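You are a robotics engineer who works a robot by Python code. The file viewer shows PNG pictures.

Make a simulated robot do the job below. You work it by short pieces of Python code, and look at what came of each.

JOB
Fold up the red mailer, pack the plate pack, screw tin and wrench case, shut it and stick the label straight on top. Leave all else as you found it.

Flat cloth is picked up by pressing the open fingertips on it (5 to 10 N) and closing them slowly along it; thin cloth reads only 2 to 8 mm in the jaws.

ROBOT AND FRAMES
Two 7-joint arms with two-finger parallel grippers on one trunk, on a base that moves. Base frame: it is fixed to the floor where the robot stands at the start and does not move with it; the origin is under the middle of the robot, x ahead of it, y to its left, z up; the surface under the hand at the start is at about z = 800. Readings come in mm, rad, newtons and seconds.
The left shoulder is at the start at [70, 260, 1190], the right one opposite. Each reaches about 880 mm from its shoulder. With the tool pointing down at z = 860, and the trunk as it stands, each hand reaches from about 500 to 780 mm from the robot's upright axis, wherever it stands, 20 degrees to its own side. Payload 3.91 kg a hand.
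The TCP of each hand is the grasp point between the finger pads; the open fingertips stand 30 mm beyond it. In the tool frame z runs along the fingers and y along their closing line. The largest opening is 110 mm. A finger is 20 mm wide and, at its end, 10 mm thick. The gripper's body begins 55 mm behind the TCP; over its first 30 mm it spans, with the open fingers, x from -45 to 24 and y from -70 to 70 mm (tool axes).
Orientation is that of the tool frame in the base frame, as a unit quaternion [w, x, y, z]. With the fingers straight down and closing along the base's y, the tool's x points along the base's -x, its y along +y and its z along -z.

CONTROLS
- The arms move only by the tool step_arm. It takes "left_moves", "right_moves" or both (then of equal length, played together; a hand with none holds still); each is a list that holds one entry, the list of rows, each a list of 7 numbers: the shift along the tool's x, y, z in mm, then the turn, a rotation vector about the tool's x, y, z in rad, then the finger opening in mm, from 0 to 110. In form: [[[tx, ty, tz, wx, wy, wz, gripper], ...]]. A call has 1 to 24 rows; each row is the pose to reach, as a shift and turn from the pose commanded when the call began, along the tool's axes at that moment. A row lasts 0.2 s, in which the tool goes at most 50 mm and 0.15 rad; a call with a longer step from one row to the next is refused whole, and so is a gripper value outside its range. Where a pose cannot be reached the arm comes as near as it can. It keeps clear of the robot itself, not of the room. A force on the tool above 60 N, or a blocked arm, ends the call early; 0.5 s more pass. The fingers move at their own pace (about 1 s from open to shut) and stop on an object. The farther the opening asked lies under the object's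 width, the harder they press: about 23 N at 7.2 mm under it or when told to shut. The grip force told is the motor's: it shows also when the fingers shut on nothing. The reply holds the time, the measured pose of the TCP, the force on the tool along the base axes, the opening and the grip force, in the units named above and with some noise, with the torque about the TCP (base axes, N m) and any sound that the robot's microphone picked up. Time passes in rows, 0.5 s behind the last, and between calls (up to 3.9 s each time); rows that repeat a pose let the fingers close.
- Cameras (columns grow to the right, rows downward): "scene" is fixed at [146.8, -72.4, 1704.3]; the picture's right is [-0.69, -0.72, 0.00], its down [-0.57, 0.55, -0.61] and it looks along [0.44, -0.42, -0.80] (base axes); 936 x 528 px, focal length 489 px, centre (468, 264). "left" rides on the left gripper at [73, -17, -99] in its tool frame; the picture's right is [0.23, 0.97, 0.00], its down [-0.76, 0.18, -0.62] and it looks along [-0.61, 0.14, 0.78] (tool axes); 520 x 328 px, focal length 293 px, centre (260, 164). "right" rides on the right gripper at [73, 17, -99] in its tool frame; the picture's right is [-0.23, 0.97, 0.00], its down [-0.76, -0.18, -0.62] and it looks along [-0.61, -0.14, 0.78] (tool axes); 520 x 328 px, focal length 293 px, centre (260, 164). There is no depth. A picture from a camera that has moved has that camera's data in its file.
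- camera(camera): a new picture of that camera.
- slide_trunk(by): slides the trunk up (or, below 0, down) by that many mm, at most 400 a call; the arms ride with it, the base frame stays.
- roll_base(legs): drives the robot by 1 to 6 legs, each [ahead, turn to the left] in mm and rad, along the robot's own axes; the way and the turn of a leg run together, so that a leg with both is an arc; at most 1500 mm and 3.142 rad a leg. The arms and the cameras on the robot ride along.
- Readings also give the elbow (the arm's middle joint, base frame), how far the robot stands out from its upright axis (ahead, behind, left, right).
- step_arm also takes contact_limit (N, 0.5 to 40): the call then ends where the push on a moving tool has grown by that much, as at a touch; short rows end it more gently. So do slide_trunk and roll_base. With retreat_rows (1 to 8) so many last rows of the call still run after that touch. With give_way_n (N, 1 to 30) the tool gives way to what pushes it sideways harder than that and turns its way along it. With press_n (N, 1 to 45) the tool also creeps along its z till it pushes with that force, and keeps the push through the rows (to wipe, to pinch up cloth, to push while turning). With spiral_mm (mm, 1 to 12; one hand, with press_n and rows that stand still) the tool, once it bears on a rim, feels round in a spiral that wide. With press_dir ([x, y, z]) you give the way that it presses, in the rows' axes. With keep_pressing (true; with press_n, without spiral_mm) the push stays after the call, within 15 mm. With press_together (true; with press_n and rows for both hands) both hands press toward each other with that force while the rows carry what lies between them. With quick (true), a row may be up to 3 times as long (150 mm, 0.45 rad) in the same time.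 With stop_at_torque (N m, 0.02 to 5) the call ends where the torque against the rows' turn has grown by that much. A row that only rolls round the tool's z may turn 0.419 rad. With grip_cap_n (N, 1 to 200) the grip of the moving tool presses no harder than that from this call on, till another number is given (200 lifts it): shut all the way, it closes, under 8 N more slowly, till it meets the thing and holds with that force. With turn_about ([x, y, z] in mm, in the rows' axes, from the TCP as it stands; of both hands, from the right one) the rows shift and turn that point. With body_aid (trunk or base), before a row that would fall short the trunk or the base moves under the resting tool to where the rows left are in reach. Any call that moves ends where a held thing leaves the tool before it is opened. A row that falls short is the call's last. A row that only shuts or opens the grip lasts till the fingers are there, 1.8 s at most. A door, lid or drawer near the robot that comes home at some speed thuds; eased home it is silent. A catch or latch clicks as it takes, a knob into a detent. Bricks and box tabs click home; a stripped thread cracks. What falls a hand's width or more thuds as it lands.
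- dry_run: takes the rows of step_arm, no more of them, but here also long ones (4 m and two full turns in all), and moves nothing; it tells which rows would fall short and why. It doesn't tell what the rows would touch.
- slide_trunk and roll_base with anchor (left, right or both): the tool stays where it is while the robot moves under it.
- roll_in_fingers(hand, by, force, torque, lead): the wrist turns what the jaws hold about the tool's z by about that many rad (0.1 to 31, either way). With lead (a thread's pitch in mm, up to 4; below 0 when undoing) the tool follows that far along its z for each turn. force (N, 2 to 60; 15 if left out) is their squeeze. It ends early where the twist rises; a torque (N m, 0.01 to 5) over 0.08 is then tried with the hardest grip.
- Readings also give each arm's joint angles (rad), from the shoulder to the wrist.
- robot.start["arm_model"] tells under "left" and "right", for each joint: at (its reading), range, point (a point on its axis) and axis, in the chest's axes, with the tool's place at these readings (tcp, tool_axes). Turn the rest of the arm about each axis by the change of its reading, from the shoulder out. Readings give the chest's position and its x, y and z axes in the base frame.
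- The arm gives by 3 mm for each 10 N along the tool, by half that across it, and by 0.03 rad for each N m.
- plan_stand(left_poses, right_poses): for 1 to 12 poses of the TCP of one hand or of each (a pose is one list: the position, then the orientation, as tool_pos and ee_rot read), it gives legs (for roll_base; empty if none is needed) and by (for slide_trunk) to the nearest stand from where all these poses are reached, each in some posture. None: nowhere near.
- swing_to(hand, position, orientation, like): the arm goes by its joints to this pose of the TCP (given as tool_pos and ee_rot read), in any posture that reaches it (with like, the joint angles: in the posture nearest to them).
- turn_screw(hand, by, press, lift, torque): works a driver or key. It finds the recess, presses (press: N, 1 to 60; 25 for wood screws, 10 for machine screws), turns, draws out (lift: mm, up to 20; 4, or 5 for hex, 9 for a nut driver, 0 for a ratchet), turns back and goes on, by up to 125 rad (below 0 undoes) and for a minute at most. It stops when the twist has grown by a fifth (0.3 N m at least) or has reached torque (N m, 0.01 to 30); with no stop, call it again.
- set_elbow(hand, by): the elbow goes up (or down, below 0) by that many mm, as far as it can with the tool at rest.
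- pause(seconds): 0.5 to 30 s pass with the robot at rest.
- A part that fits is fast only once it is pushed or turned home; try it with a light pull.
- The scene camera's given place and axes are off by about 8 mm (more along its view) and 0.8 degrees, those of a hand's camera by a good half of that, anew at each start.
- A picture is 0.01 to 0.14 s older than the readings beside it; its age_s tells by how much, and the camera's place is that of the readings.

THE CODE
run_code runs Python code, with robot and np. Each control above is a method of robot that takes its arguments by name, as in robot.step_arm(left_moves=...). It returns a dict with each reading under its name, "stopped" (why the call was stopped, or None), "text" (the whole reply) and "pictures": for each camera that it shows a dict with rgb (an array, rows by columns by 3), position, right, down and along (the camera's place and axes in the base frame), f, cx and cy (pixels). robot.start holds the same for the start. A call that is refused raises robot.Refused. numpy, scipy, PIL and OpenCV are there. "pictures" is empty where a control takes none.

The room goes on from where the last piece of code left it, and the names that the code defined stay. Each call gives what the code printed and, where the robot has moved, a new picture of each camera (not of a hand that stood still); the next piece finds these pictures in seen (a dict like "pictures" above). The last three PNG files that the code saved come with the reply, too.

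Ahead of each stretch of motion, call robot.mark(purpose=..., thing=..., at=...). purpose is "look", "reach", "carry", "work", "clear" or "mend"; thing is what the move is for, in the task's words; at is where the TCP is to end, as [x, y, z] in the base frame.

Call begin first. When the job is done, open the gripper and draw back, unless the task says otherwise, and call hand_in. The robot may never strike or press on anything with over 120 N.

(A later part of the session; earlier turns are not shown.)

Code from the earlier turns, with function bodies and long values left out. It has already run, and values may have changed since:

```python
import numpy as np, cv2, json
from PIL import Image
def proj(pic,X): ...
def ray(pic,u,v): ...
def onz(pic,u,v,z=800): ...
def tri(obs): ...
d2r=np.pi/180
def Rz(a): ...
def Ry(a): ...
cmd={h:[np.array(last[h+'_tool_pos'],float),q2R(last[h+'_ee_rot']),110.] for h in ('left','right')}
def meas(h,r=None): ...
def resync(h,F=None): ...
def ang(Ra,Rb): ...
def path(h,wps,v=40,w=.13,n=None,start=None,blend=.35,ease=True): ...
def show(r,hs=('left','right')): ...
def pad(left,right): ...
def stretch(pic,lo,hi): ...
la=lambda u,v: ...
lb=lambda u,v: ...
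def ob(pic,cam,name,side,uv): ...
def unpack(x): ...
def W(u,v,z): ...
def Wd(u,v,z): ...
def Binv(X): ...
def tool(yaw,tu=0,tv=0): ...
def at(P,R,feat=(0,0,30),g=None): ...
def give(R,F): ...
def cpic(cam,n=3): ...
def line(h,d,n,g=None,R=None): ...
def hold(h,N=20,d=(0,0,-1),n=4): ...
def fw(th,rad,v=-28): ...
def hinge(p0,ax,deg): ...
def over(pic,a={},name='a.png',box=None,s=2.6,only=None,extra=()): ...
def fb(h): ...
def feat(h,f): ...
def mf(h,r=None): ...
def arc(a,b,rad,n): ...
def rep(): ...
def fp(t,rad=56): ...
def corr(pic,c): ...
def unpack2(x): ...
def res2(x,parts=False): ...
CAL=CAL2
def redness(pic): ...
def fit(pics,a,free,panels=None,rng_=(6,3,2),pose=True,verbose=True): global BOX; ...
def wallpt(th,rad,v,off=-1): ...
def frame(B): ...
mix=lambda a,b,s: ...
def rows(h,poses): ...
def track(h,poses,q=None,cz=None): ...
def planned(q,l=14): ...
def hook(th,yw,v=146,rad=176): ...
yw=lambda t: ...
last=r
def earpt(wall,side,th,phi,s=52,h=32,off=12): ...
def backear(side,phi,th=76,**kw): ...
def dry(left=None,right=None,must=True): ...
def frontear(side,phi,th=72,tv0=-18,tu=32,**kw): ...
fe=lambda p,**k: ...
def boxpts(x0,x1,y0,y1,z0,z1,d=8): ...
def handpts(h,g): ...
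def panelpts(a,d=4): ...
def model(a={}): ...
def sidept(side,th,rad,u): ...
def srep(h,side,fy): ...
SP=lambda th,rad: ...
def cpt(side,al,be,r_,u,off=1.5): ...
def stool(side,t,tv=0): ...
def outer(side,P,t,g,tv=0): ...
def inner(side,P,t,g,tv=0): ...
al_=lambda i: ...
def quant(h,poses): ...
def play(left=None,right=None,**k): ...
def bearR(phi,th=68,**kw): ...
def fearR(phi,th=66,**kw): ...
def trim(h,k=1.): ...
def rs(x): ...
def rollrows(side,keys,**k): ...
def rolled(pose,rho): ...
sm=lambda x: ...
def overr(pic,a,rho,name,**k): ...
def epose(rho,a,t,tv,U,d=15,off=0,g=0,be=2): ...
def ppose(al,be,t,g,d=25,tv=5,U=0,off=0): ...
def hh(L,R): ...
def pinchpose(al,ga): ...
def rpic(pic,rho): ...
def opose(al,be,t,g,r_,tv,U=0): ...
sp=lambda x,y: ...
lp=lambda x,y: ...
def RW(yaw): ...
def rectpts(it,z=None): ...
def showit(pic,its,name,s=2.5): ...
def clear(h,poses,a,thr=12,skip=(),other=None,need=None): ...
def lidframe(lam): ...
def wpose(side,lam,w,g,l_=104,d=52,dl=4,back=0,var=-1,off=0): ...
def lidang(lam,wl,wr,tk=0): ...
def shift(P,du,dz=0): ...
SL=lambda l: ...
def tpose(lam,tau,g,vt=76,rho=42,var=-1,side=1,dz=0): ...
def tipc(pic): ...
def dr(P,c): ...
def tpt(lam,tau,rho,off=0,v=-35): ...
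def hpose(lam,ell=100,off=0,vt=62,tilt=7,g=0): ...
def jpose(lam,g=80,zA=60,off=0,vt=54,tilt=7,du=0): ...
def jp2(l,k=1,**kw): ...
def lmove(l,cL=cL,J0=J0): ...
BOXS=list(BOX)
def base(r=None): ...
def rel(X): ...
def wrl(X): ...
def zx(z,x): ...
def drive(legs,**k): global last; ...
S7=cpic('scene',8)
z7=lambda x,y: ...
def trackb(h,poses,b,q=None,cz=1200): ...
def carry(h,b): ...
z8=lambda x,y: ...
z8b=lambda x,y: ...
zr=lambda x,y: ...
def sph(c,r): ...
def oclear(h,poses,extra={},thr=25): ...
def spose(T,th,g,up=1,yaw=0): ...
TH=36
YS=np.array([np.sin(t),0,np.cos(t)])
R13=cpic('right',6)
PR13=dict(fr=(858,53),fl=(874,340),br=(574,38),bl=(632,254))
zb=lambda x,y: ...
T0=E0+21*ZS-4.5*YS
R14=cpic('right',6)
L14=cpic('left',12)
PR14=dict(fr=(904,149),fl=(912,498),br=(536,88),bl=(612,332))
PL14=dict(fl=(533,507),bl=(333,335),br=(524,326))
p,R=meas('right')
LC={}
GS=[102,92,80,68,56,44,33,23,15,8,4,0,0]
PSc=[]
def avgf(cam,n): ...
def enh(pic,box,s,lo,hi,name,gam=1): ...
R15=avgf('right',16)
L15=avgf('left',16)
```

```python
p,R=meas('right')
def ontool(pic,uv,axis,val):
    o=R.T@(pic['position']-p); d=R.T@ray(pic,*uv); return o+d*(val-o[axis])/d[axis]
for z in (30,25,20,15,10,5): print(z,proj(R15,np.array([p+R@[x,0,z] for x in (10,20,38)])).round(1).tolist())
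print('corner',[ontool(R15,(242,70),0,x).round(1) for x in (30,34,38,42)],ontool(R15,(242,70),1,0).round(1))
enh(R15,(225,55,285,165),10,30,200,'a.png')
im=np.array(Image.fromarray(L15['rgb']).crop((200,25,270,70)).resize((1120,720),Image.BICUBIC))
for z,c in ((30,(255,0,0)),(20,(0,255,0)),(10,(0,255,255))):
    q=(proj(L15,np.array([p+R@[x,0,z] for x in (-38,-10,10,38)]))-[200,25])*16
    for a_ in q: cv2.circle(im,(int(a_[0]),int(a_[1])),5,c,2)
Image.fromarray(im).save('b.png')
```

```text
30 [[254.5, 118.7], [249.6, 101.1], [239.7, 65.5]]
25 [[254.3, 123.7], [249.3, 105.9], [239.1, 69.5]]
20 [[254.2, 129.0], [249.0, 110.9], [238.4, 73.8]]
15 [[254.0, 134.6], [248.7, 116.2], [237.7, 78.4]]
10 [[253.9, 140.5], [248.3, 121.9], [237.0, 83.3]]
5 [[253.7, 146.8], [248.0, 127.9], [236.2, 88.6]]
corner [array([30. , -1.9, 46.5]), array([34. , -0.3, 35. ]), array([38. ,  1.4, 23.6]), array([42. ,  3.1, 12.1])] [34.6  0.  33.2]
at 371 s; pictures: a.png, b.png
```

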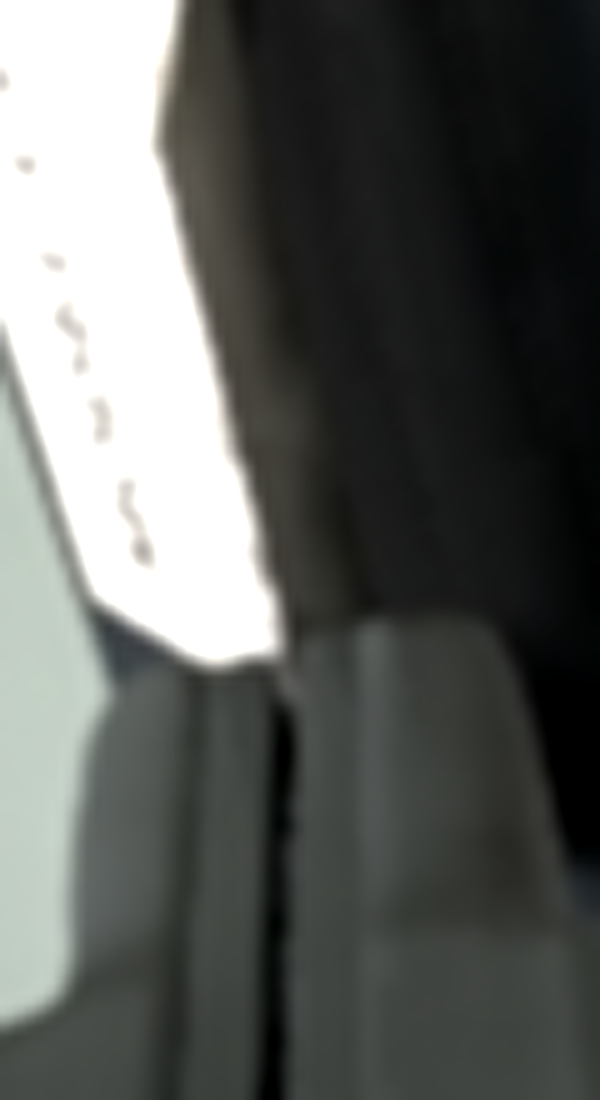

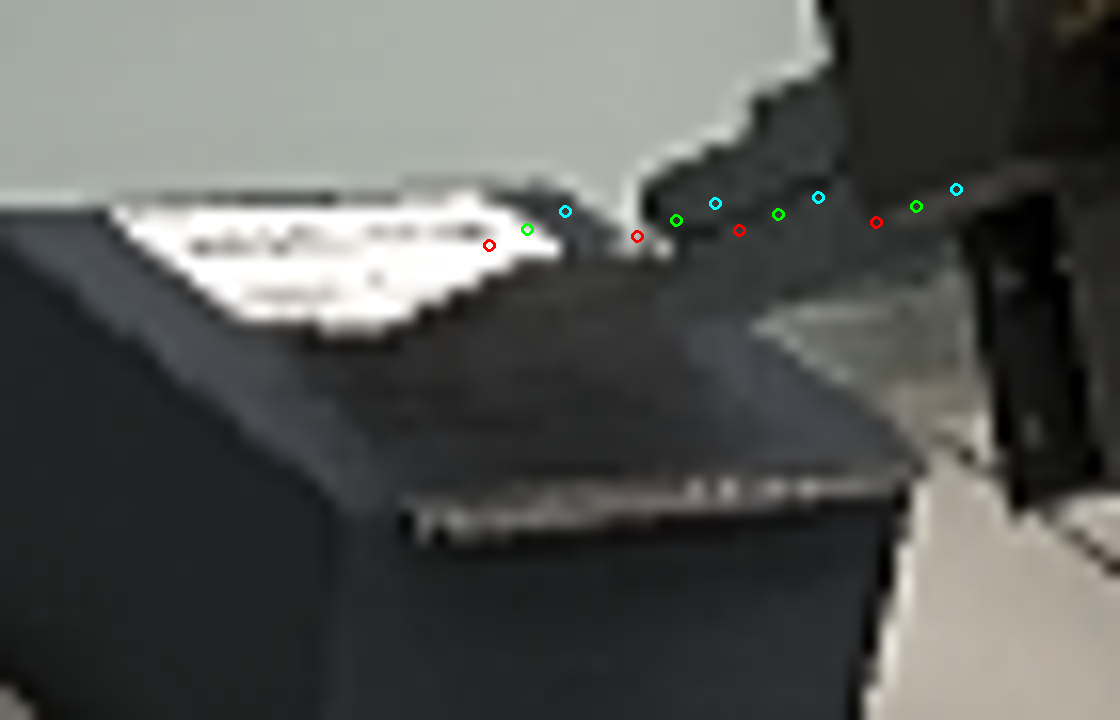

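```python
c=list(cmd['right'])
PU=path('right',[(c[0]+[-4,0,45],None,0),(c[0]+[-15,0,105],None,0)],v=16)
tr=track('right',PU); print(len(PU),[round(float(x[1]),2) for x in tr],tr[-1][2][3].round())
dry(None,PU)
robot.mark(purpose='carry',thing='label',at=list(map(float,PU[-1][0])))
r=play(None,PU)
R16=avgf('right',6); L16=avgf('left',8)
Image.fromarray(R16['rgb']).resize((1300,820),Image.BICUBIC).save('a.png')
Image.fromarray(L16['rgb']).crop((170,0,310,105)).resize((1120,840),Image.BICUBIC).save('b.png')
```

```text
9 [0.28, 0.24, 0.2, 0.16, 0.13, 0.11, 0.09, 0.09, 0.09] [ 575.  299. 1299.]
DRY every row is in reach
t 373.5 stopped: None
  left [ 296.   916.  1089.4] err [-1.1 -2.  -0.6] 0.009 F [-1.0, -0.5, 0.1] T [-0.01, 0.01, -0.02] gap 79.9 0.1 q [ 1.66  0.59 -2.16  1.55  0.53  0.63 -1.49]
  right [ 754.6  504.3 1031.8] err [ 1.  -2.2  0.5] 0.007 F [0.0, 0.1, 0.7] T [-0.01, 0.0, 0.0] gap 0.5 23.2 q [ 2.03  0.97 -2.21  1.87 -1.42 -0.76  1.78]
   right joints allow a turn about the tool's z of : [1.222, -4.712]
at 373 s; pictures: scene, right, a.png, b.png
```

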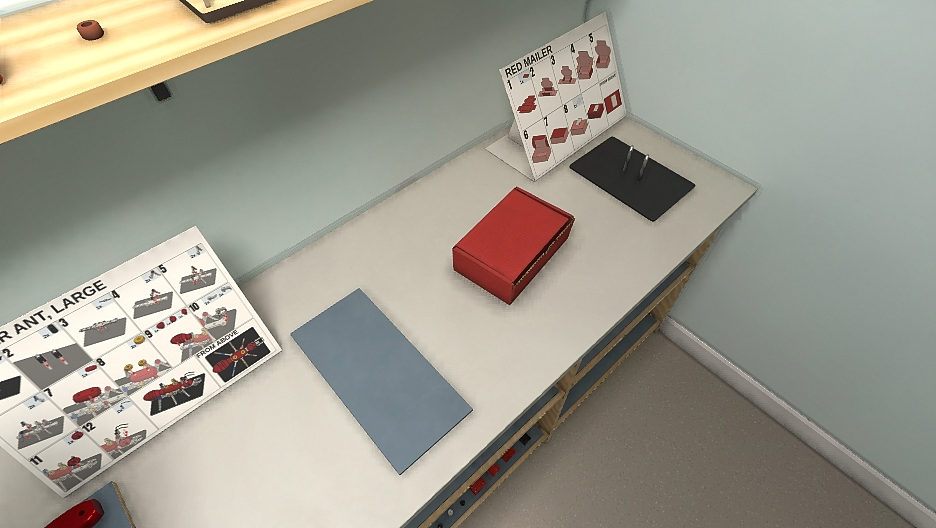

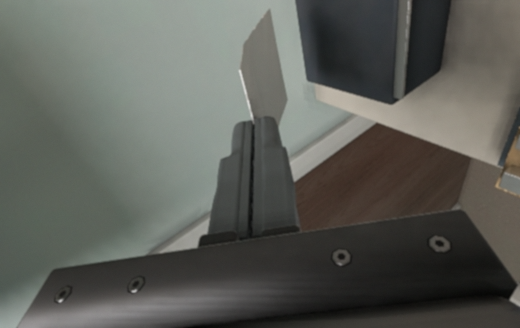

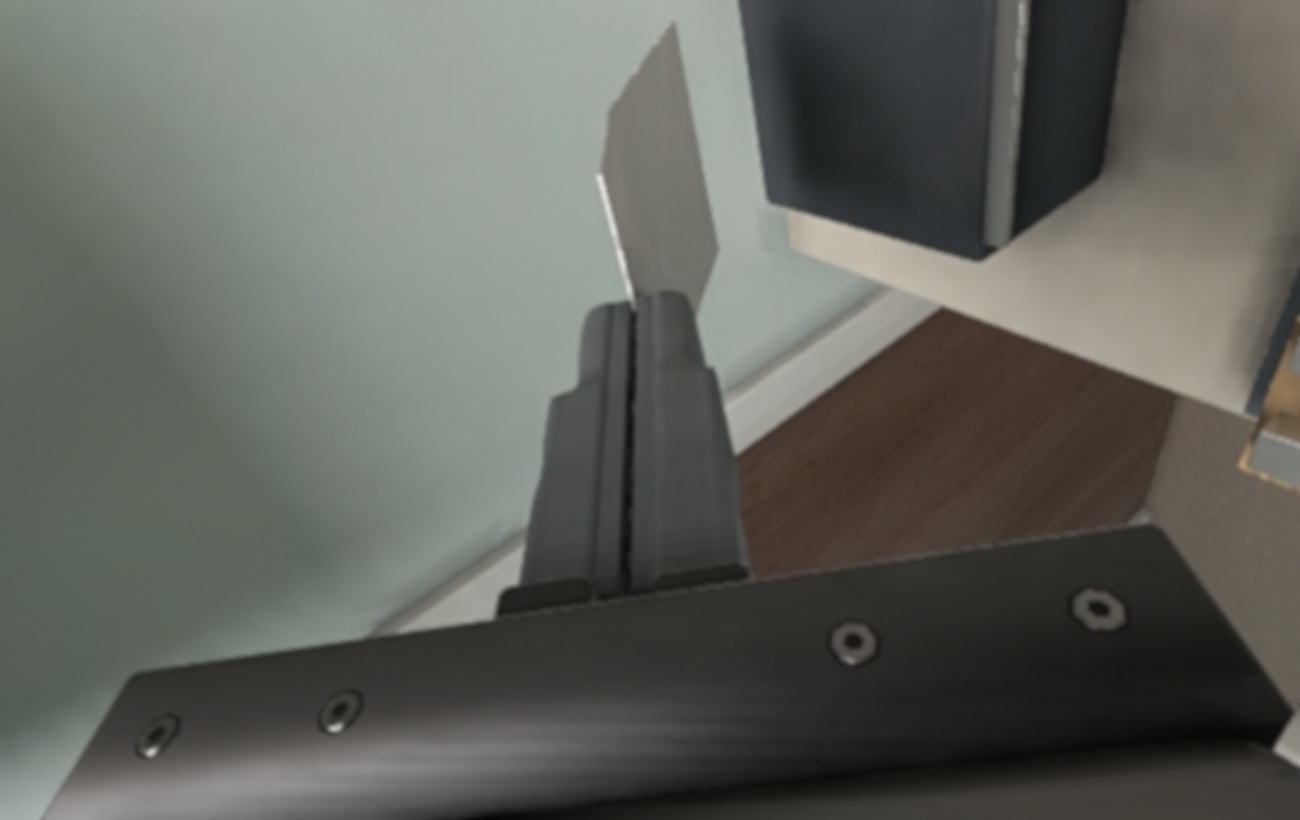

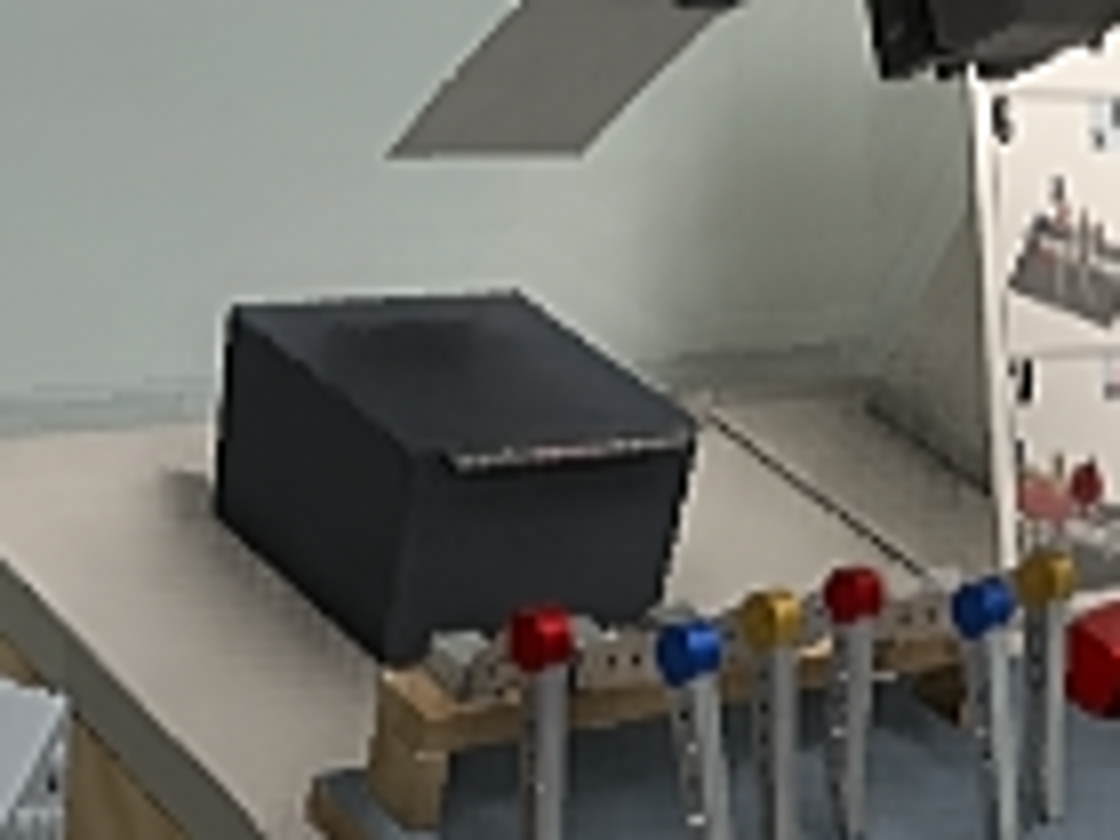

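```python
p,R=meas('right')
for k,a_,b_ in (('far right',(674,22),(585,155)),('far left',(718,250),(385,157))):
    X,e=tri([(R16,zr(*a_)),(L16,zb(*b_))]); print(k,X.round(1),e,'tool',(R.T@(X-p)).round(1))
print('near corner',ontool(R16,zr(599,175),1,0).round(1))
BOX=list(BOXS); b0=base()
def lpose(u,z,th,g=0,v=0): return spose(W(u,v,z),th,g,-1,BOX[2])
def vpose(u,v,z,g,pitch=0):
    R_=Rz(BOX[2])@Ry(pitch)@np.c_[[0,-1,0],[-1,0,0],[0,0,-1.]]; return list(at(W(u,v,z),R_,(0,0,30),g))
print(lpose(0,0,90)[1].round(2),vpose(0,0,0,0)[1].round(2))
for bx,by,hd in ((-50,-520,5),(-90,-520,5),(-60,-580,5),(-60,-470,0),(-60,-560,15),(-60,-600,25),(-100,-600,20)):
    b=np.array([bx,by,hd*d2r]); D=Rz((b0[2]-b[2])/d2r)
    hov=lpose(-45,240,25)
    trv=[np.r_[b0[:2],0]+D@(hov[0]-np.r_[b[:2],0]),D@hov[1],0]
    t1=trackb('right',path('right',[trv],v=40,w=.15),b0)
    s=f'{bx,by,hd} trv {rel(trv[0]).round()} m {min(float(x[1]) for x in t1):.2f} elbow {rel(t1[-1][2][3]).round()}'
    for th in (10,20):
        t2=trackb('right',path('right',[lpose(-45,130,th),lpose(-48,92,th)],start=hov,v=25),b,q=t1[-1][0])
        t3=trackb('right',path('right',[vpose(4,0,120,0),vpose(4,0,79,0)],start=lpose(-48,92,th),v=30),b,q=t2[-1][0])
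        s+=f' | th{th} {min(float(x[1]) for x in t2):.2f} {t2[-1][0].round(1)} {min(float(x[1]) for x in t3):.2f}'
    print(s)
```

```text
far right [854.1 465.9 936.6] [array([ 3.5, -2.1]), array([-0.4, -1.2])] tool [ 38.8  17.6 136.5]
far left [855.6 541.8 935.8] [array([ 2.6, -1.3]), array([-0.3, -1.1])] tool [-37.1  17.5 138.4]
near corner [41.6  0.  13.4]
[[ 0.15 -0.99  0.  ]
 [-0.99 -0.15  0.  ]
 [ 0.   -0.   -1.  ]] [[ 0.15 -0.99  0.  ]
 [-0.99 -0.15  0.  ]
 [ 0.    0.   -1.  ]]
(-50, -520, 5) trv [ 553. -181. 1053.] m 0.06 elbow [ 401. -271. 1385.] | th10 -1.00 [ 1.4  0.4 -2.2  2.1 -1.1 -1.8  1.7] 0.24 | th20 -1.00 [ 2.  -0.4 -2.6  2.2 -1.5 -0.8  3. ] -1.00
(-90, -520, 5) trv [ 593. -184. 1053.] m 0.07 elbow [ 403. -375. 1341.] | th10 0.06 [ 1.5  0.2 -2.4  1.9 -1.1 -1.7  1.9] 0.00 | th20 0.00 [ 1.7  0.1 -2.6  2.  -1.1 -1.4  2.1] -1.00
(-60, -580, 5) trv [ 568. -122. 1053.] m 0.06 elbow [ 400. -222. 1383.] | th10 -1.00 [ 1.8 -0.4 -2.6  1.9 -1.5 -0.9  2.7] -1.00 | th20 -1.00 [ 1.7 -0.1 -2.6  2.  -1.5 -1.3  2.6] -1.00
(-60, -470, 0) trv [ 577. -182. 1053.] m 0.07 elbow [ 394. -418. 1320.] | th10 -1.00 [ 1.6  0.2 -2.5  2.  -1.2 -1.8  2.1] -1.00 | th20 0.04 [ 1.1  0.6 -2.1  2.1  1.2 -1.1 -0.8] 0.16
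(-60, -560, 15) trv [ 533. -238. 1053.] m -1.00 elbow [ 399. -258. 1390.] | th10 -1.00 [ 1.3  0.6 -2.   2.1 -1.1 -1.9  1.5] -1.00 | th20 -1.00 [ 1.2  0.7 -1.7  2.2 -1.1 -1.7  1.2] -1.00
(-60, -600, 25) trv [ 501. -291. 1053.] m -1.00 elbow [ 386. -293. 1407.] | th10 -1.00 [ 1.5  0.5 -2.6  2.2 -0.2 -2.   1.2] -1.00 | th20 -1.00 [ 1.8  0.1 -2.6  2.2 -1.5 -1.3  2.9] -1.00
(-100, -600, 20) trv [ 562. -260. 1053.] m 0.00 elbow [ 402. -282. 1383.] | th10 -1.00 [ 1.3  0.6 -1.9  2.  -1.1 -1.9  1.5] -1.00 | th20 -1.00 [ 1.7  0.2 -2.6  2.1 -1.5 -1.2  2.5] -1.00
at 373 s; pictures: none, as the robot has not moved
```

```python
import itertools,time
t00=time.time(); RES=[]
for bx,by,hd,cz,th in itertools.product((-80,-140),(-520,-420),(0,15),(1200,1100),(22,32)):
    b=np.array([bx,by,hd*d2r]); D=Rz((b0[2]-b[2])/d2r)
    hov=lpose(-45,230,32)
    trv=[np.r_[b0[:2],0]+D@(hov[0]-np.r_[b[:2],0])+[0,0,1200-cz],D@hov[1],0]
    t1=trackb('right',path('right',[trv],v=50,w=.2,ease=False),b0)
    t2=trackb('right',path('right',[lpose(-45,130,th),lpose(-48,92,th)],start=hov,v=30,ease=False),b,q=t1[-1][0],cz=cz)
    t3=trackb('right',path('right',[vpose(4,0,120,0),vpose(4,0,79,0)],start=lpose(-48,92,th),v=40,w=.2,ease=False),b,q=t2[-1][0],cz=cz)
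    m=[round(min(float(x[1]) for x in t),2) for t in (t1,t2,t3)]
    print(bx,by,hd,cz,th,m,t2[-1][0].round(1),t3[-1][0].round(1))
print(time.time()-t00)
```

```text
-80 -520 0 1200 22 [0.06, 0.0, 0.13] [ 1.7  0.3 -2.6  2.   0.2 -1.3  0.7] [ 1.6 -0.1 -2.1  0.6 -1.3  0.5  0.6]
-80 -520 0 1200 32 [0.06, 0.4, 0.25] [ 1.6  0.4 -2.2  2.  -0.6 -1.1  1.1] [ 1.7 -0.1 -2.2  0.7 -1.2  0.6  0.7]
-80 -520 0 1100 22 [0.06, 0.34, 0.22] [ 1.9  0.3 -2.2  2.1 -1.  -1.2  1.7] [ 1.9 -0.1 -2.3  0.8 -1.2  0.8  0.8]
-80 -520 0 1100 32 [0.06, 0.37, 0.23] [ 1.9  0.3 -2.1  2.1 -1.  -1.   1.5] [ 1.9 -0.1 -2.3  0.8 -1.2  0.8  0.8]
-80 -520 15 1200 22 [0.06, -1.0, 0.26] [ 1.4  0.7 -2.1  2.2 -1.2 -1.6  1.6] [ 1.8  0.5 -2.1  1.3 -1.2  0.3  1. ]
-80 -520 15 1200 32 [0.06, 0.14, 0.25] [ 1.7  0.5 -2.4  2.2 -1.2 -1.3  1.9] [ 1.8  0.4 -2.2  1.3 -1.1  0.3  1. ]
-80 -520 15 1100 22 [0.05, -1.0, 0.18] [ 2.   0.3 -2.6  2.4 -1.5 -1.3  2.5] [ 2.   0.4 -2.2  1.3 -1.2  0.5  1. ]
-80 -520 15 1100 32 [0.05, 0.1, 0.24] [ 2.   0.4 -2.4  2.4 -1.3 -1.1  2.1] [ 2.   0.4 -2.2  1.3 -1.2  0.5  1. ]
-80 -420 0 1200 22 [0.09, 0.33, 0.19] [ 1.2  0.8 -2.   2.   0.7 -1.  -0.4] [ 1.7  0.2 -2.1  0.8 -1.2  0.4  0.6]
-80 -420 0 1200 32 [0.09, 0.34, 0.23] [ 1.4  0.8 -2.   2.1 -0.1 -1.   0.3] [ 1.7  0.2 -2.1  0.9 -1.2  0.4  0.6]
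-80 -420 0 1100 22 [0.08, 0.28, 0.21] [ 1.5  0.9 -2.   2.2 -0.  -1.1  0.2] [ 1.9  0.1 -2.3  0.9 -1.2  0.6  0.6]
-80 -420 0 1100 32 [0.08, 0.31, 0.23] [ 1.8  0.8 -2.   2.2 -0.7 -0.9  0.9] [ 1.9  0.1 -2.3  0.9 -1.2  0.7  0.6]
-80 -420 15 1200 22 [0.09, 0.1, 0.14] [ 0.7  1.1 -1.7  2.2  1.  -1.  -0.8] [ 1.7  0.7 -2.   1.3 -1.3  0.2  0.8]
-80 -420 15 1200 32 [0.09, 0.11, 0.22] [ 1.2  1.2 -1.9  2.3  0.2 -1.1 -0. ] [ 1.8  0.7 -2.1  1.3 -1.2  0.2  0.8]
-80 -420 15 1100 22 [0.06, 0.03, 0.15] [ 0.9  1.3 -1.4  2.4  0.4 -1.2 -0.4] [ 2.   0.6 -2.2  1.4 -1.3  0.4  0.8]
-80 -420 15 1100 32 [0.06, 0.07, 0.2] [ 1.9  1.1 -2.1  2.4 -0.9 -1.1  1.1] [ 2.   0.6 -2.3  1.4 -1.2  0.4  0.8]
-140 -520 0 1200 22 [0.08, 0.21, -1.0] [ 1.6  0.4 -2.4  1.8  0.1 -1.1  0.5] [ 1.7 -0.1 -2.6  0.7 -0.7  0.9  1. ]
-140 -520 0 1200 32 [0.08, 0.46, -1.0] [ 1.6  0.4 -2.1  1.8 -0.4 -1.   0.8] [ 1.7 -0.1 -2.6  0.7 -0.7  0.9  1.1]
-140 -520 0 1100 22 [0.07, 0.43, -1.0] [ 1.8  0.4 -2.1  1.9 -0.5 -1.1  0.9] [ 1.9 -0.2 -2.6  0.7 -0.9  1.   0.9]
-140 -520 0 1100 32 [0.07, 0.51, -1.0] [ 1.8  0.4 -2.1  1.9 -0.8 -0.9  1.2] [ 1.9 -0.1 -2.6  0.7 -0.9  1.   1. ]
-140 -520 15 1200 22 [0.08, 0.02, 0.09] [ 1.5  0.7 -2.4  2.   0.9 -1.2 -0.2] [ 1.6  0.3 -2.   0.7 -1.3  0.4  0.6]
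-140 -520 15 1200 32 [0.08, 0.36, 0.22] [ 1.6  0.8 -2.1  2.  -0.5 -1.2  0.9] [ 1.7  0.3 -2.2  0.8 -1.2  0.5  0.7]
-140 -520 15 1100 22 [0.07, 0.29, 0.19] [ 1.8  0.7 -2.2  2.2 -0.8 -1.3  1.2] [ 1.9  0.3 -2.3  0.9 -1.3  0.7  0.7]
-140 -520 15 1100 32 [0.07, 0.33, 0.21] [ 1.9  0.7 -2.2  2.2 -1.  -1.   1.4] [ 1.9  0.3 -2.3  0.9 -1.2  0.7  0.7]
-140 -420 0 1200 22 [0.11, 0.46, -1.0] [ 1.4  0.7 -2.1  1.8  0.4 -0.9  0. ] [ 1.6 -0.1 -2.6  0.3 -1.1  1.   0.5]
-140 -420 0 1200 32 [0.11, 0.54, -1.0] [ 1.5  0.7 -2.   1.8 -0.2 -0.9  0.4] [ 1.6 -0.1 -2.6  0.3 -1.1  1.   0.6]
-140 -420 0 1100 22 [0.09, 0.49, -1.0] [ 1.6  0.8 -2.   2.  -0.1 -1.   0.4] [ 1.8 -0.1 -2.6  0.4 -1.2  1.1  0.4]
-140 -420 0 1100 32 [0.09, 0.54, -1.0] [ 1.8  0.7 -2.   2.  -0.6 -0.8  0.8] [ 1.8 -0.  -2.6  0.6 -1.   1.   0.6]
-140 -420 15 1200 22 [0.14, 0.31, 0.19] [ 1.2  1.1 -2.   2.   0.7 -1.  -0.3] [ 1.7  0.5 -2.1  0.9 -1.2  0.4  0.5]
-140 -420 15 1200 32 [0.14, 0.33, 0.21] [ 1.4  1.1 -2.   2.1 -0.  -1.   0.3] [ 1.7  0.5 -2.2  0.9 -1.2  0.4  0.6]
-140 -420 15 1100 22 [0.1, 0.26, 0.15] [ 1.6  1.2 -2.   2.2  0.1 -1.1  0.1] [ 1.9  0.5 -2.3  1.  -1.3  0.6  0.6]
-140 -420 15 1100 32 [0.1, 0.3, 0.17] [ 1.8  1.1 -2.   2.2 -0.7 -0.9  0.8] [ 1.9  0.5 -2.3  1.  -1.3  0.6  0.6]
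11.36526608467102
at 373 s; pictures: none, as the robot has not moved
```

```python
b=np.array([-85,-460,0.]); D=Rz((b0[2]-b[2])/d2r); hov=lpose(-45,225,30)
trv=[np.r_[b0[:2],0]+D@(hov[0]-np.r_[b[:2],0]),D@hov[1],0]
PT_=path('right',[trv],v=36,w=.1)
print(len(PT_),trv[0].round(),rel(trv[0]).round())
print([(p+R@[0,18,138]).round().tolist() for p,R,g in PT_[::3]])
hh([cmd['left']]*len(PT_),PT_); dry(None,PT_)
robot.mark(purpose='carry',thing='label',at=list(map(float,lpose(-48,92,28)[0])))
r=play(None,PT_)
R17=avgf('right',3); print(last['stands out'],last['right_elbow'])
```

```text
13 [ 499.  767. 1040.] [ 603. -192. 1040.]
[[847.0, 518.0, 936.0], [782.0, 609.0, 941.0], [705.0, 706.0, 946.0], [620.0, 800.0, 952.0], [557.0, 862.0, 955.0]]
hand to hand [404, 389, 369, 350, 331, 315, 296, 278, 261, 243, 215, 194, 184]
DRY every row is in reach
t 376.6 stopped: None
  left [ 296.2  915.8 1089.7] err [-0.9 -2.2 -0.3] 0.006 F [0.3, 0.5, 1.1] T [0.02, 0.01, -0.01] gap 79.9 0.0 q [ 1.67  0.59 -2.16  1.55  0.53  0.63 -1.49]
  right [ 499.2  763.9 1041.1] err [-0.2 -3.4  1.1] 0.004 F [-0.6, 0.3, -0.6] T [-0.03, -0.03, -0.02] gap 0.4 22.6 q [ 1.87  0.62 -2.    2.17 -0.91 -0.95  1.19]
   right joints allow a turn about the tool's z of : [1.745, -4.363]
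[647.0, 284.0, 534.0, 535.0] [561.1, 426.0, 1282.4]
at 377 s; pictures: scene, right
```

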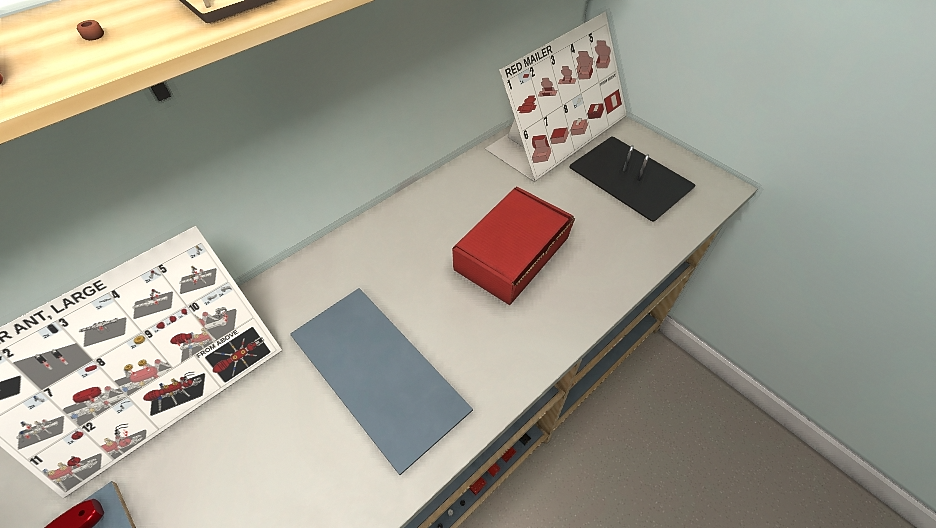

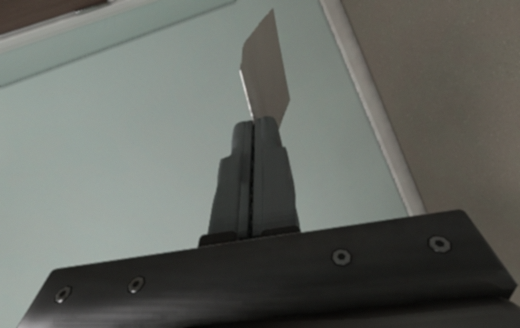

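```python
r=drive([[-160,0.69],[-725,0],[0,-1.52]])
S18=avgf('scene',8); R18=avgf('right',6); L18=avgf('left',6)
Image.fromarray(S18['rgb']).crop((430,150,630,320)).resize((1100,935),Image.LANCZOS).save('a.png')
Image.fromarray(R18['rgb']).resize((1300,820),Image.BICUBIC).save('b.png')
Image.fromarray(L18['rgb']).resize((1300,820),Image.BICUBIC).save('c.png')
```

```text
t 386.5 stopped: None
  left [ 507.1 -366.4 1088.4] err [ 2.2 -2.3 -1.6] 0.009 F [-0.3, -0.5, 0.4] T [0.0, 0.0, 0.0] gap 79.9 0.0 q [ 1.67  0.59 -2.16  1.55  0.53  0.63 -1.49]
  right [ 533.5 -618.  1040.8] err [ 1.7 -3.1  0.8] 0.009 F [-0.1, -0.7, 0.0] T [0.01, -0.01, -0.01] gap 0.5 21.8 q [ 1.87  0.63 -2.    2.17 -0.9  -0.95  1.19]
[ -80.8   -457.       0.056] [648.0, 284.0, 534.0, 536.0]
at 386 s; pictures: scene, right, left, a.png, b.png, c.png
```

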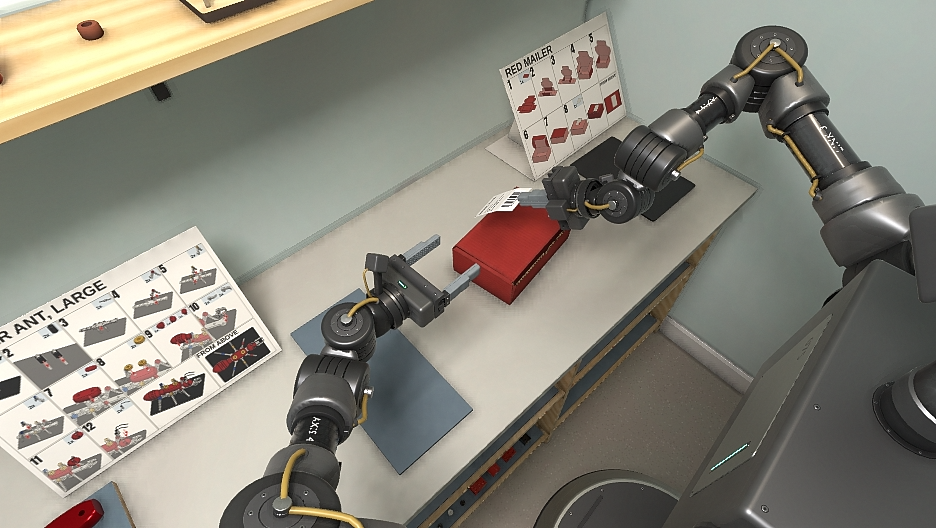

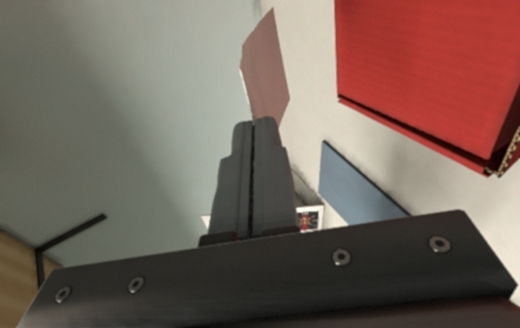

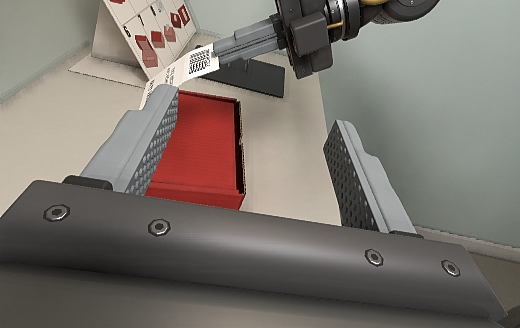

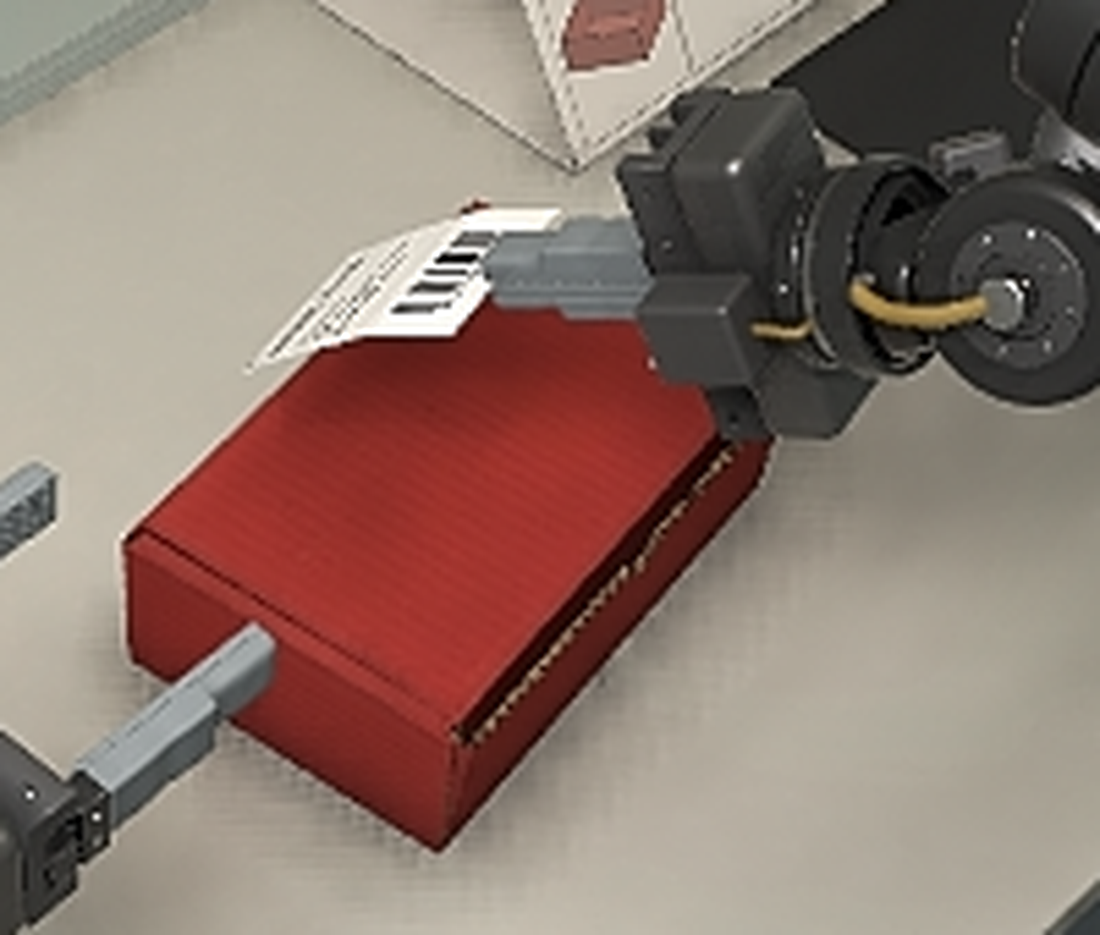

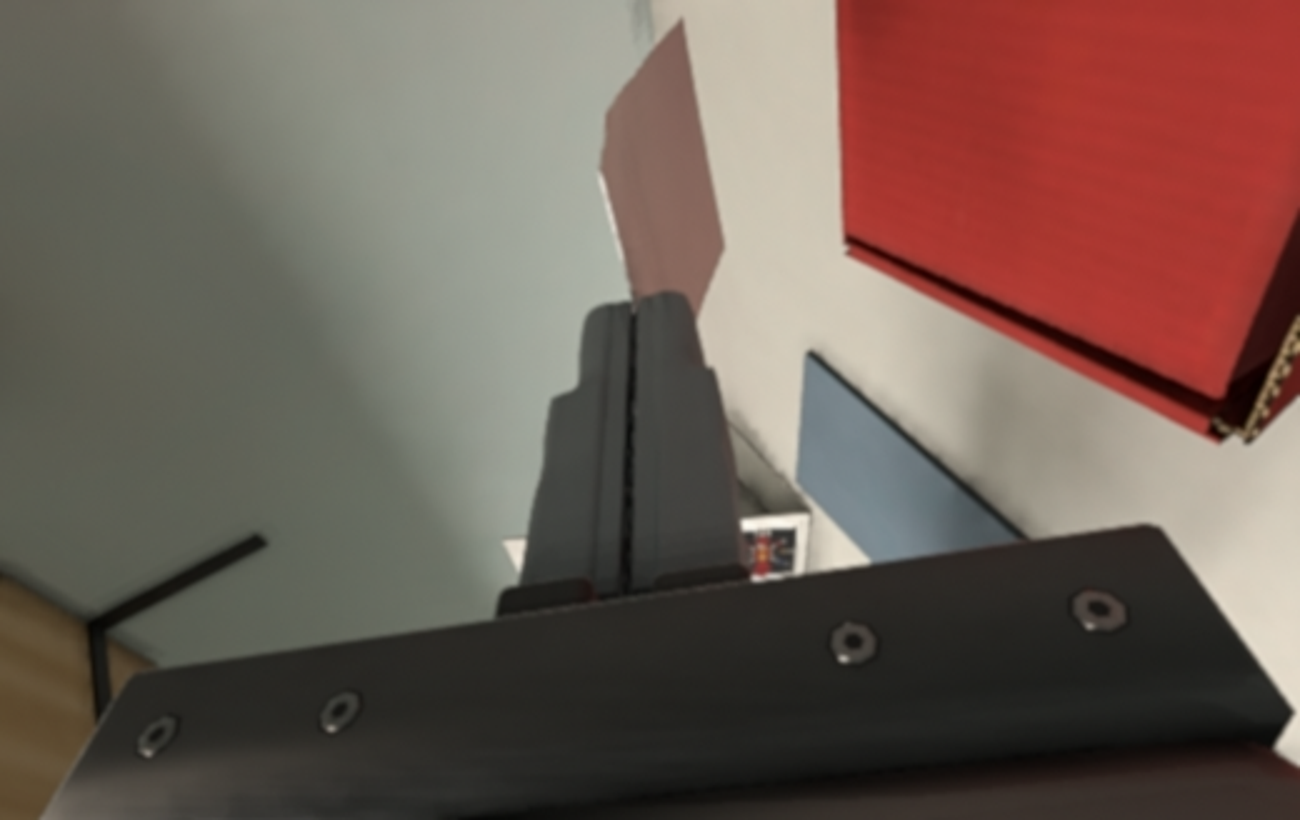

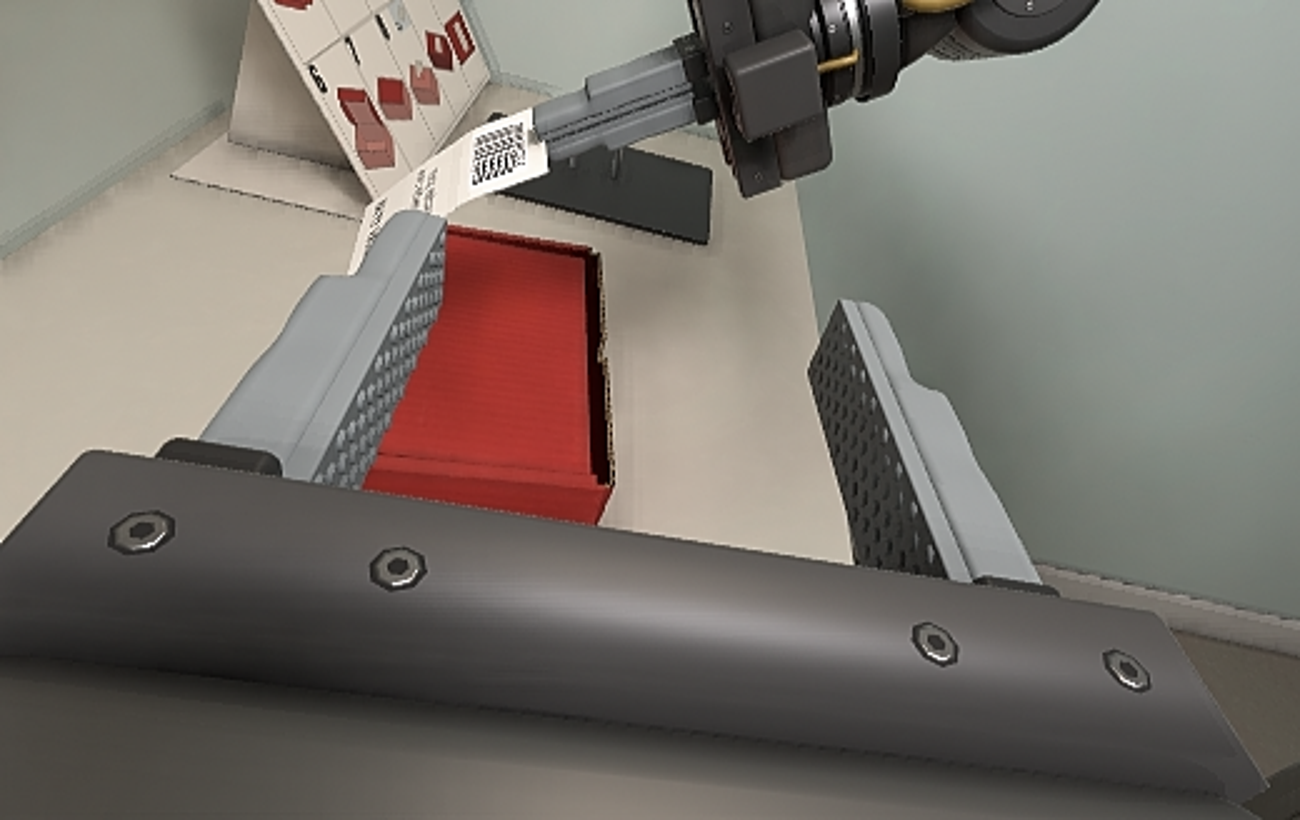

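```python
A=lidang(-2,90,90,90)
for ps_ in ([S7],[S18,R18,L18],[S7,R18,L18]):
    BOX=list(BOXS); fit(ps_,A,[],panels=('front','back','sL','sR','base'))
sc=lambda x,y:(430+x/5.5,150+y/5.5)
p,R=meas('right')
OB_={'far R':[(R18,zr(683,18)),(S18,sc(362,250)),(L18,zr(368,206))],'far L':[(R18,zr(724,246)),(S18,sc(245,372))],
     'near R':[(R18,zr(599,172)),(S18,sc(560,209)),(L18,zr(531,110))],'near L':[(S18,sc(457,335)),(L18,zr(549,172))]}
CT={}
for k,o in OB_.items():
    X,e=tri(o); CT[k]=R.T@(X-p); print(k,X.round(1),'tool',CT[k].round(1),e)
for k,o in {'lid front L':[(R18,zr(1225,398)),(S18,sc(452,727)),(L18,zr(590,474))],'lid back L':[(R18,zr(845,240)),(S18,sc(143,529))]}.items():
    X,e=tri(o); print(k,Binv(X).round(1),e)
over(S7,A,'a.png',box=(440,170,610,320),s=6,only=('lid','front','back','sL','sR'))
over(R18,A,'b.png',s=2,only=('lid','front','back','sL','sR'))
```

```text
fit [ 587.9 -640.4    8.4] {'front': 85.8, 'back': 89.0, 'lid': 93.0, 'wL': 90, 'eBL': 90.0, 'eFL': 90.0, 'sL': 90.0, 'iL': 180.0, 'eBR': 90.0, 'eFR': 90.0, 'tuck': 90, 'sR': 90.0, 'iR': 180.0, 'wR': 90} n [235] med 0.17
fit [ 587.8 -641.3    8.2] {'front': 85.8, 'back': 89.0, 'lid': 93.0, 'wL': 90, 'eBL': 90.0, 'eFL': 90.0, 'sL': 90.0, 'iL': 180.0, 'eBR': 90.0, 'eFR': 90.0, 'tuck': 90, 'sR': 90.0, 'iR': 180.0, 'wR': 90} n [181, 41, 62] med 0.24
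fit [ 587.9 -641.4    8.3] {'front': 85.8, 'back': 89.0, 'lid': 93.0, 'wL': 90, 'eBL': 90.0, 'eFL': 90.0, 'sL': 90.0, 'iL': 180.0, 'eBR': 90.0, 'eFR': 90.0, 'tuck': 90, 'sR': 90.0, 'iR': 180.0, 'wR': 90} n [234, 41, 61] med 0.22
far R [ 646.8 -634.2  955.6] tool [ 39.1  20.8 135.6] [array([ 0.5, -0.9]), array([-0.6,  0.4]), array([ 0.5, -0.9])]
far L [ 634.  -559.   953.7] tool [-37.   20.9 139.1] [array([1. , 0.3]), array([-0.1, -0.4])]
near R [ 566.5 -649.5 1024.2] tool [37.6  1.7 30.6] [array([ 2.3, -2.5]), array([-1.2,  0. ]), array([ 1.6, -1.1])]
near L [ 547.2 -577.8 1025.4] tool [-36.5   2.6  26.5] [array([-0.1, -0.2]), array([0.2, 0.2])]
lid front L [-73.7 111.   74.6] [array([-0.5,  1.1]), array([ 1. , -0.7]), array([-0.9,  1.5])]
lid back L [ 78.7 113.5  80.3] [array([0.8, 0.2]), array([-0.2, -0.4])]
at 386 s; pictures: a.png, b.png
```

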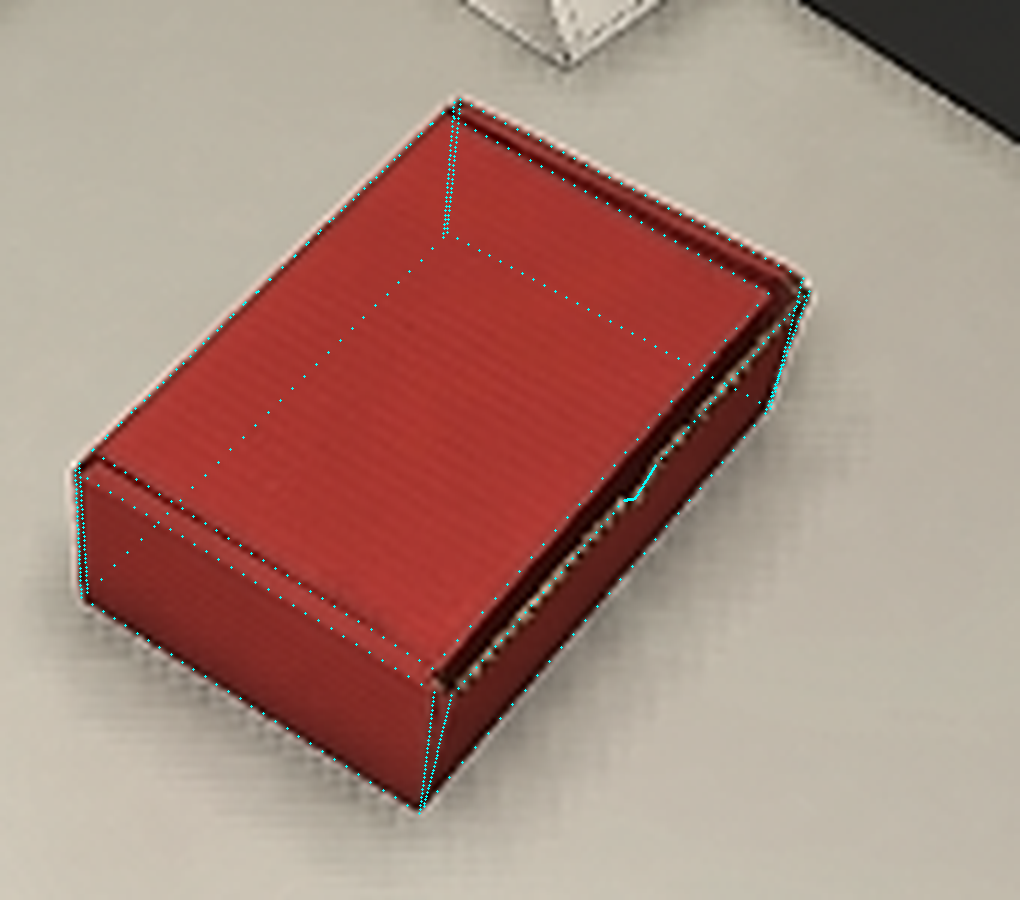

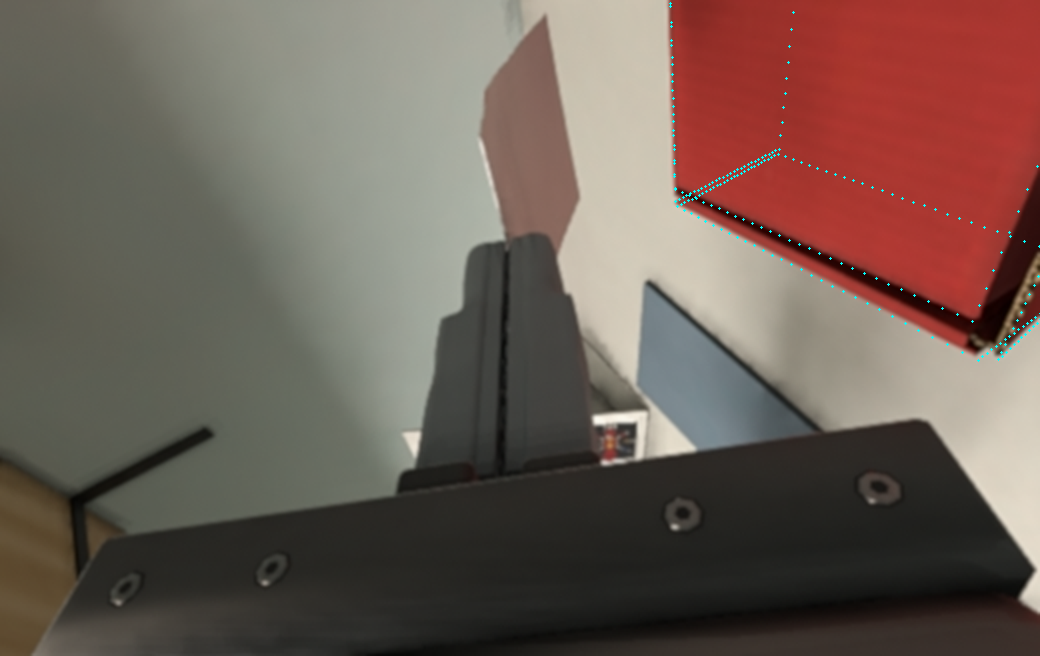

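```python
BOX=[587.9,-641.2,8.3]
THL=27; t=THL*d2r
FE=np.array([60,80.8])                       # far edge: u, z
du=107.3*np.cos(t)-21.3*np.sin(t); dz=107.3*np.sin(t)+21.3*np.cos(t); print(du,dz)
def lp(u,z,g=0,th=THL): 
    return lpose(u,z,th,g,v=0.8)
hv=lp(FE[0]-du,FE[1]+dz+14)
PH=path('right',[hv],v=14)
hs=np.linspace(dz,9.5,9)
LAY=[lp(FE[0]-np.sqrt((109.4-1.2*i/8)**2-h*h),FE[1]+h) for i,h in enumerate(hs)]
A=lidang(-2,90,90,90)
clear('right',PH+LAY,A,thr=25)
tr=track('right',PH+LAY); print([round(float(x[1]),2) for x in tr],tr[-1][0].round(2),tr[-1][2][3].round())
dry(None,PH+LAY)
robot.mark(purpose='carry',thing='label: onto the lid',at=list(map(float,LAY[-1][0])))
r=play(None,PH)
S19=avgf('scene',8); R19=avgf('right',6); L19=avgf('left',6)
p,R=meas('right'); print('tip',Binv(p+R@[0,0,30]).round(1),'far edge',Binv(p+R@[39.1,21.3,136]).round(1),Binv(p+R@[-37,21.3,138.5]).round(1))
def lidz(u): return 81.2-(80.9-u)*np.tan(2.1*d2r)
TG=np.array([W(u,v,lidz(u)) for u,v in ((60,38),(60,-38),(-54,-38),(-54,38))])
def showt(pic,name,box=None,s=2.5,pts=()):
    x0,y0,x1,y1=box or (0,0,520,328)
    im=np.array(Image.fromarray(pic['rgb']).crop((x0,y0,x1,y1)).resize((int((x1-x0)*s),int((y1-y0)*s)),Image.BICUBIC))
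    for X,c in [(X,(0,255,255)) for X in TG]+[(X,(0,255,0)) for X in pts]:
        q=(proj(pic,X)-[x0,y0])*s; cv2.circle(im,(int(q[0]),int(q[1])),4,c,1)
    Image.fromarray(im).save(name)
fe=[p+R@[39.1,21.3,136],p+R@[-37,21.3,138.5]]
showt(S19,'a.png',(440,170,610,320),6,fe); showt(R19,'b.png',pts=fe); showt(L19,'c.png',pts=fe)
```

```text
85.93500240095952 67.6916195872656
clear: {('f+', 'lid'): (6.2, 16), ('f+', 'front'): (11.8, 16), ('f+', 'tuck'): (10.5, 16), ('f-', 'lid'): (14.8, 16), ('f-', 'tuck'): (24.9, 16)}
[0.35, 0.35, 0.36, 0.36, 0.37, 0.38, 0.38, 0.39, 0.4, 0.4, 0.39, 0.39, 0.39, 0.4, 0.41, 0.42, 0.43] [ 1.33  0.79 -2.08  2.08  0.41 -1.17 -0.08] [ 292. -948. 1118.]
DRY every row is in reach
t 388.5 stopped: None
  left [ 507.  -366.5 1088.7] err [ 2.1 -2.4 -1.3] 0.01 F [0.3, -0.1, 0.6] T [0.0, -0.02, 0.01] gap 79.9 0.1 q [ 1.67  0.6  -2.16  1.55  0.53  0.63 -1.49]
  right [ 537.5 -653.3  977.6] err [ 1.8 -5.3  1.5] 0.01 F [-0.5, 0.1, -0.4] T [0.0, -0.04, 0.03] gap 0.4 22.2 q [ 1.67  0.77 -2.06  2.13 -0.4  -1.11  0.7 ]
   right joints allow a turn about the tool's z of : [4.363, -4.014]
tip [-24.9  -4.4 164. ] far edge [ 60.3 -42.4  96.8] [61.8 33.7 95.9]
at 388 s; pictures: scene, right, a.png, b.png, c.png
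```

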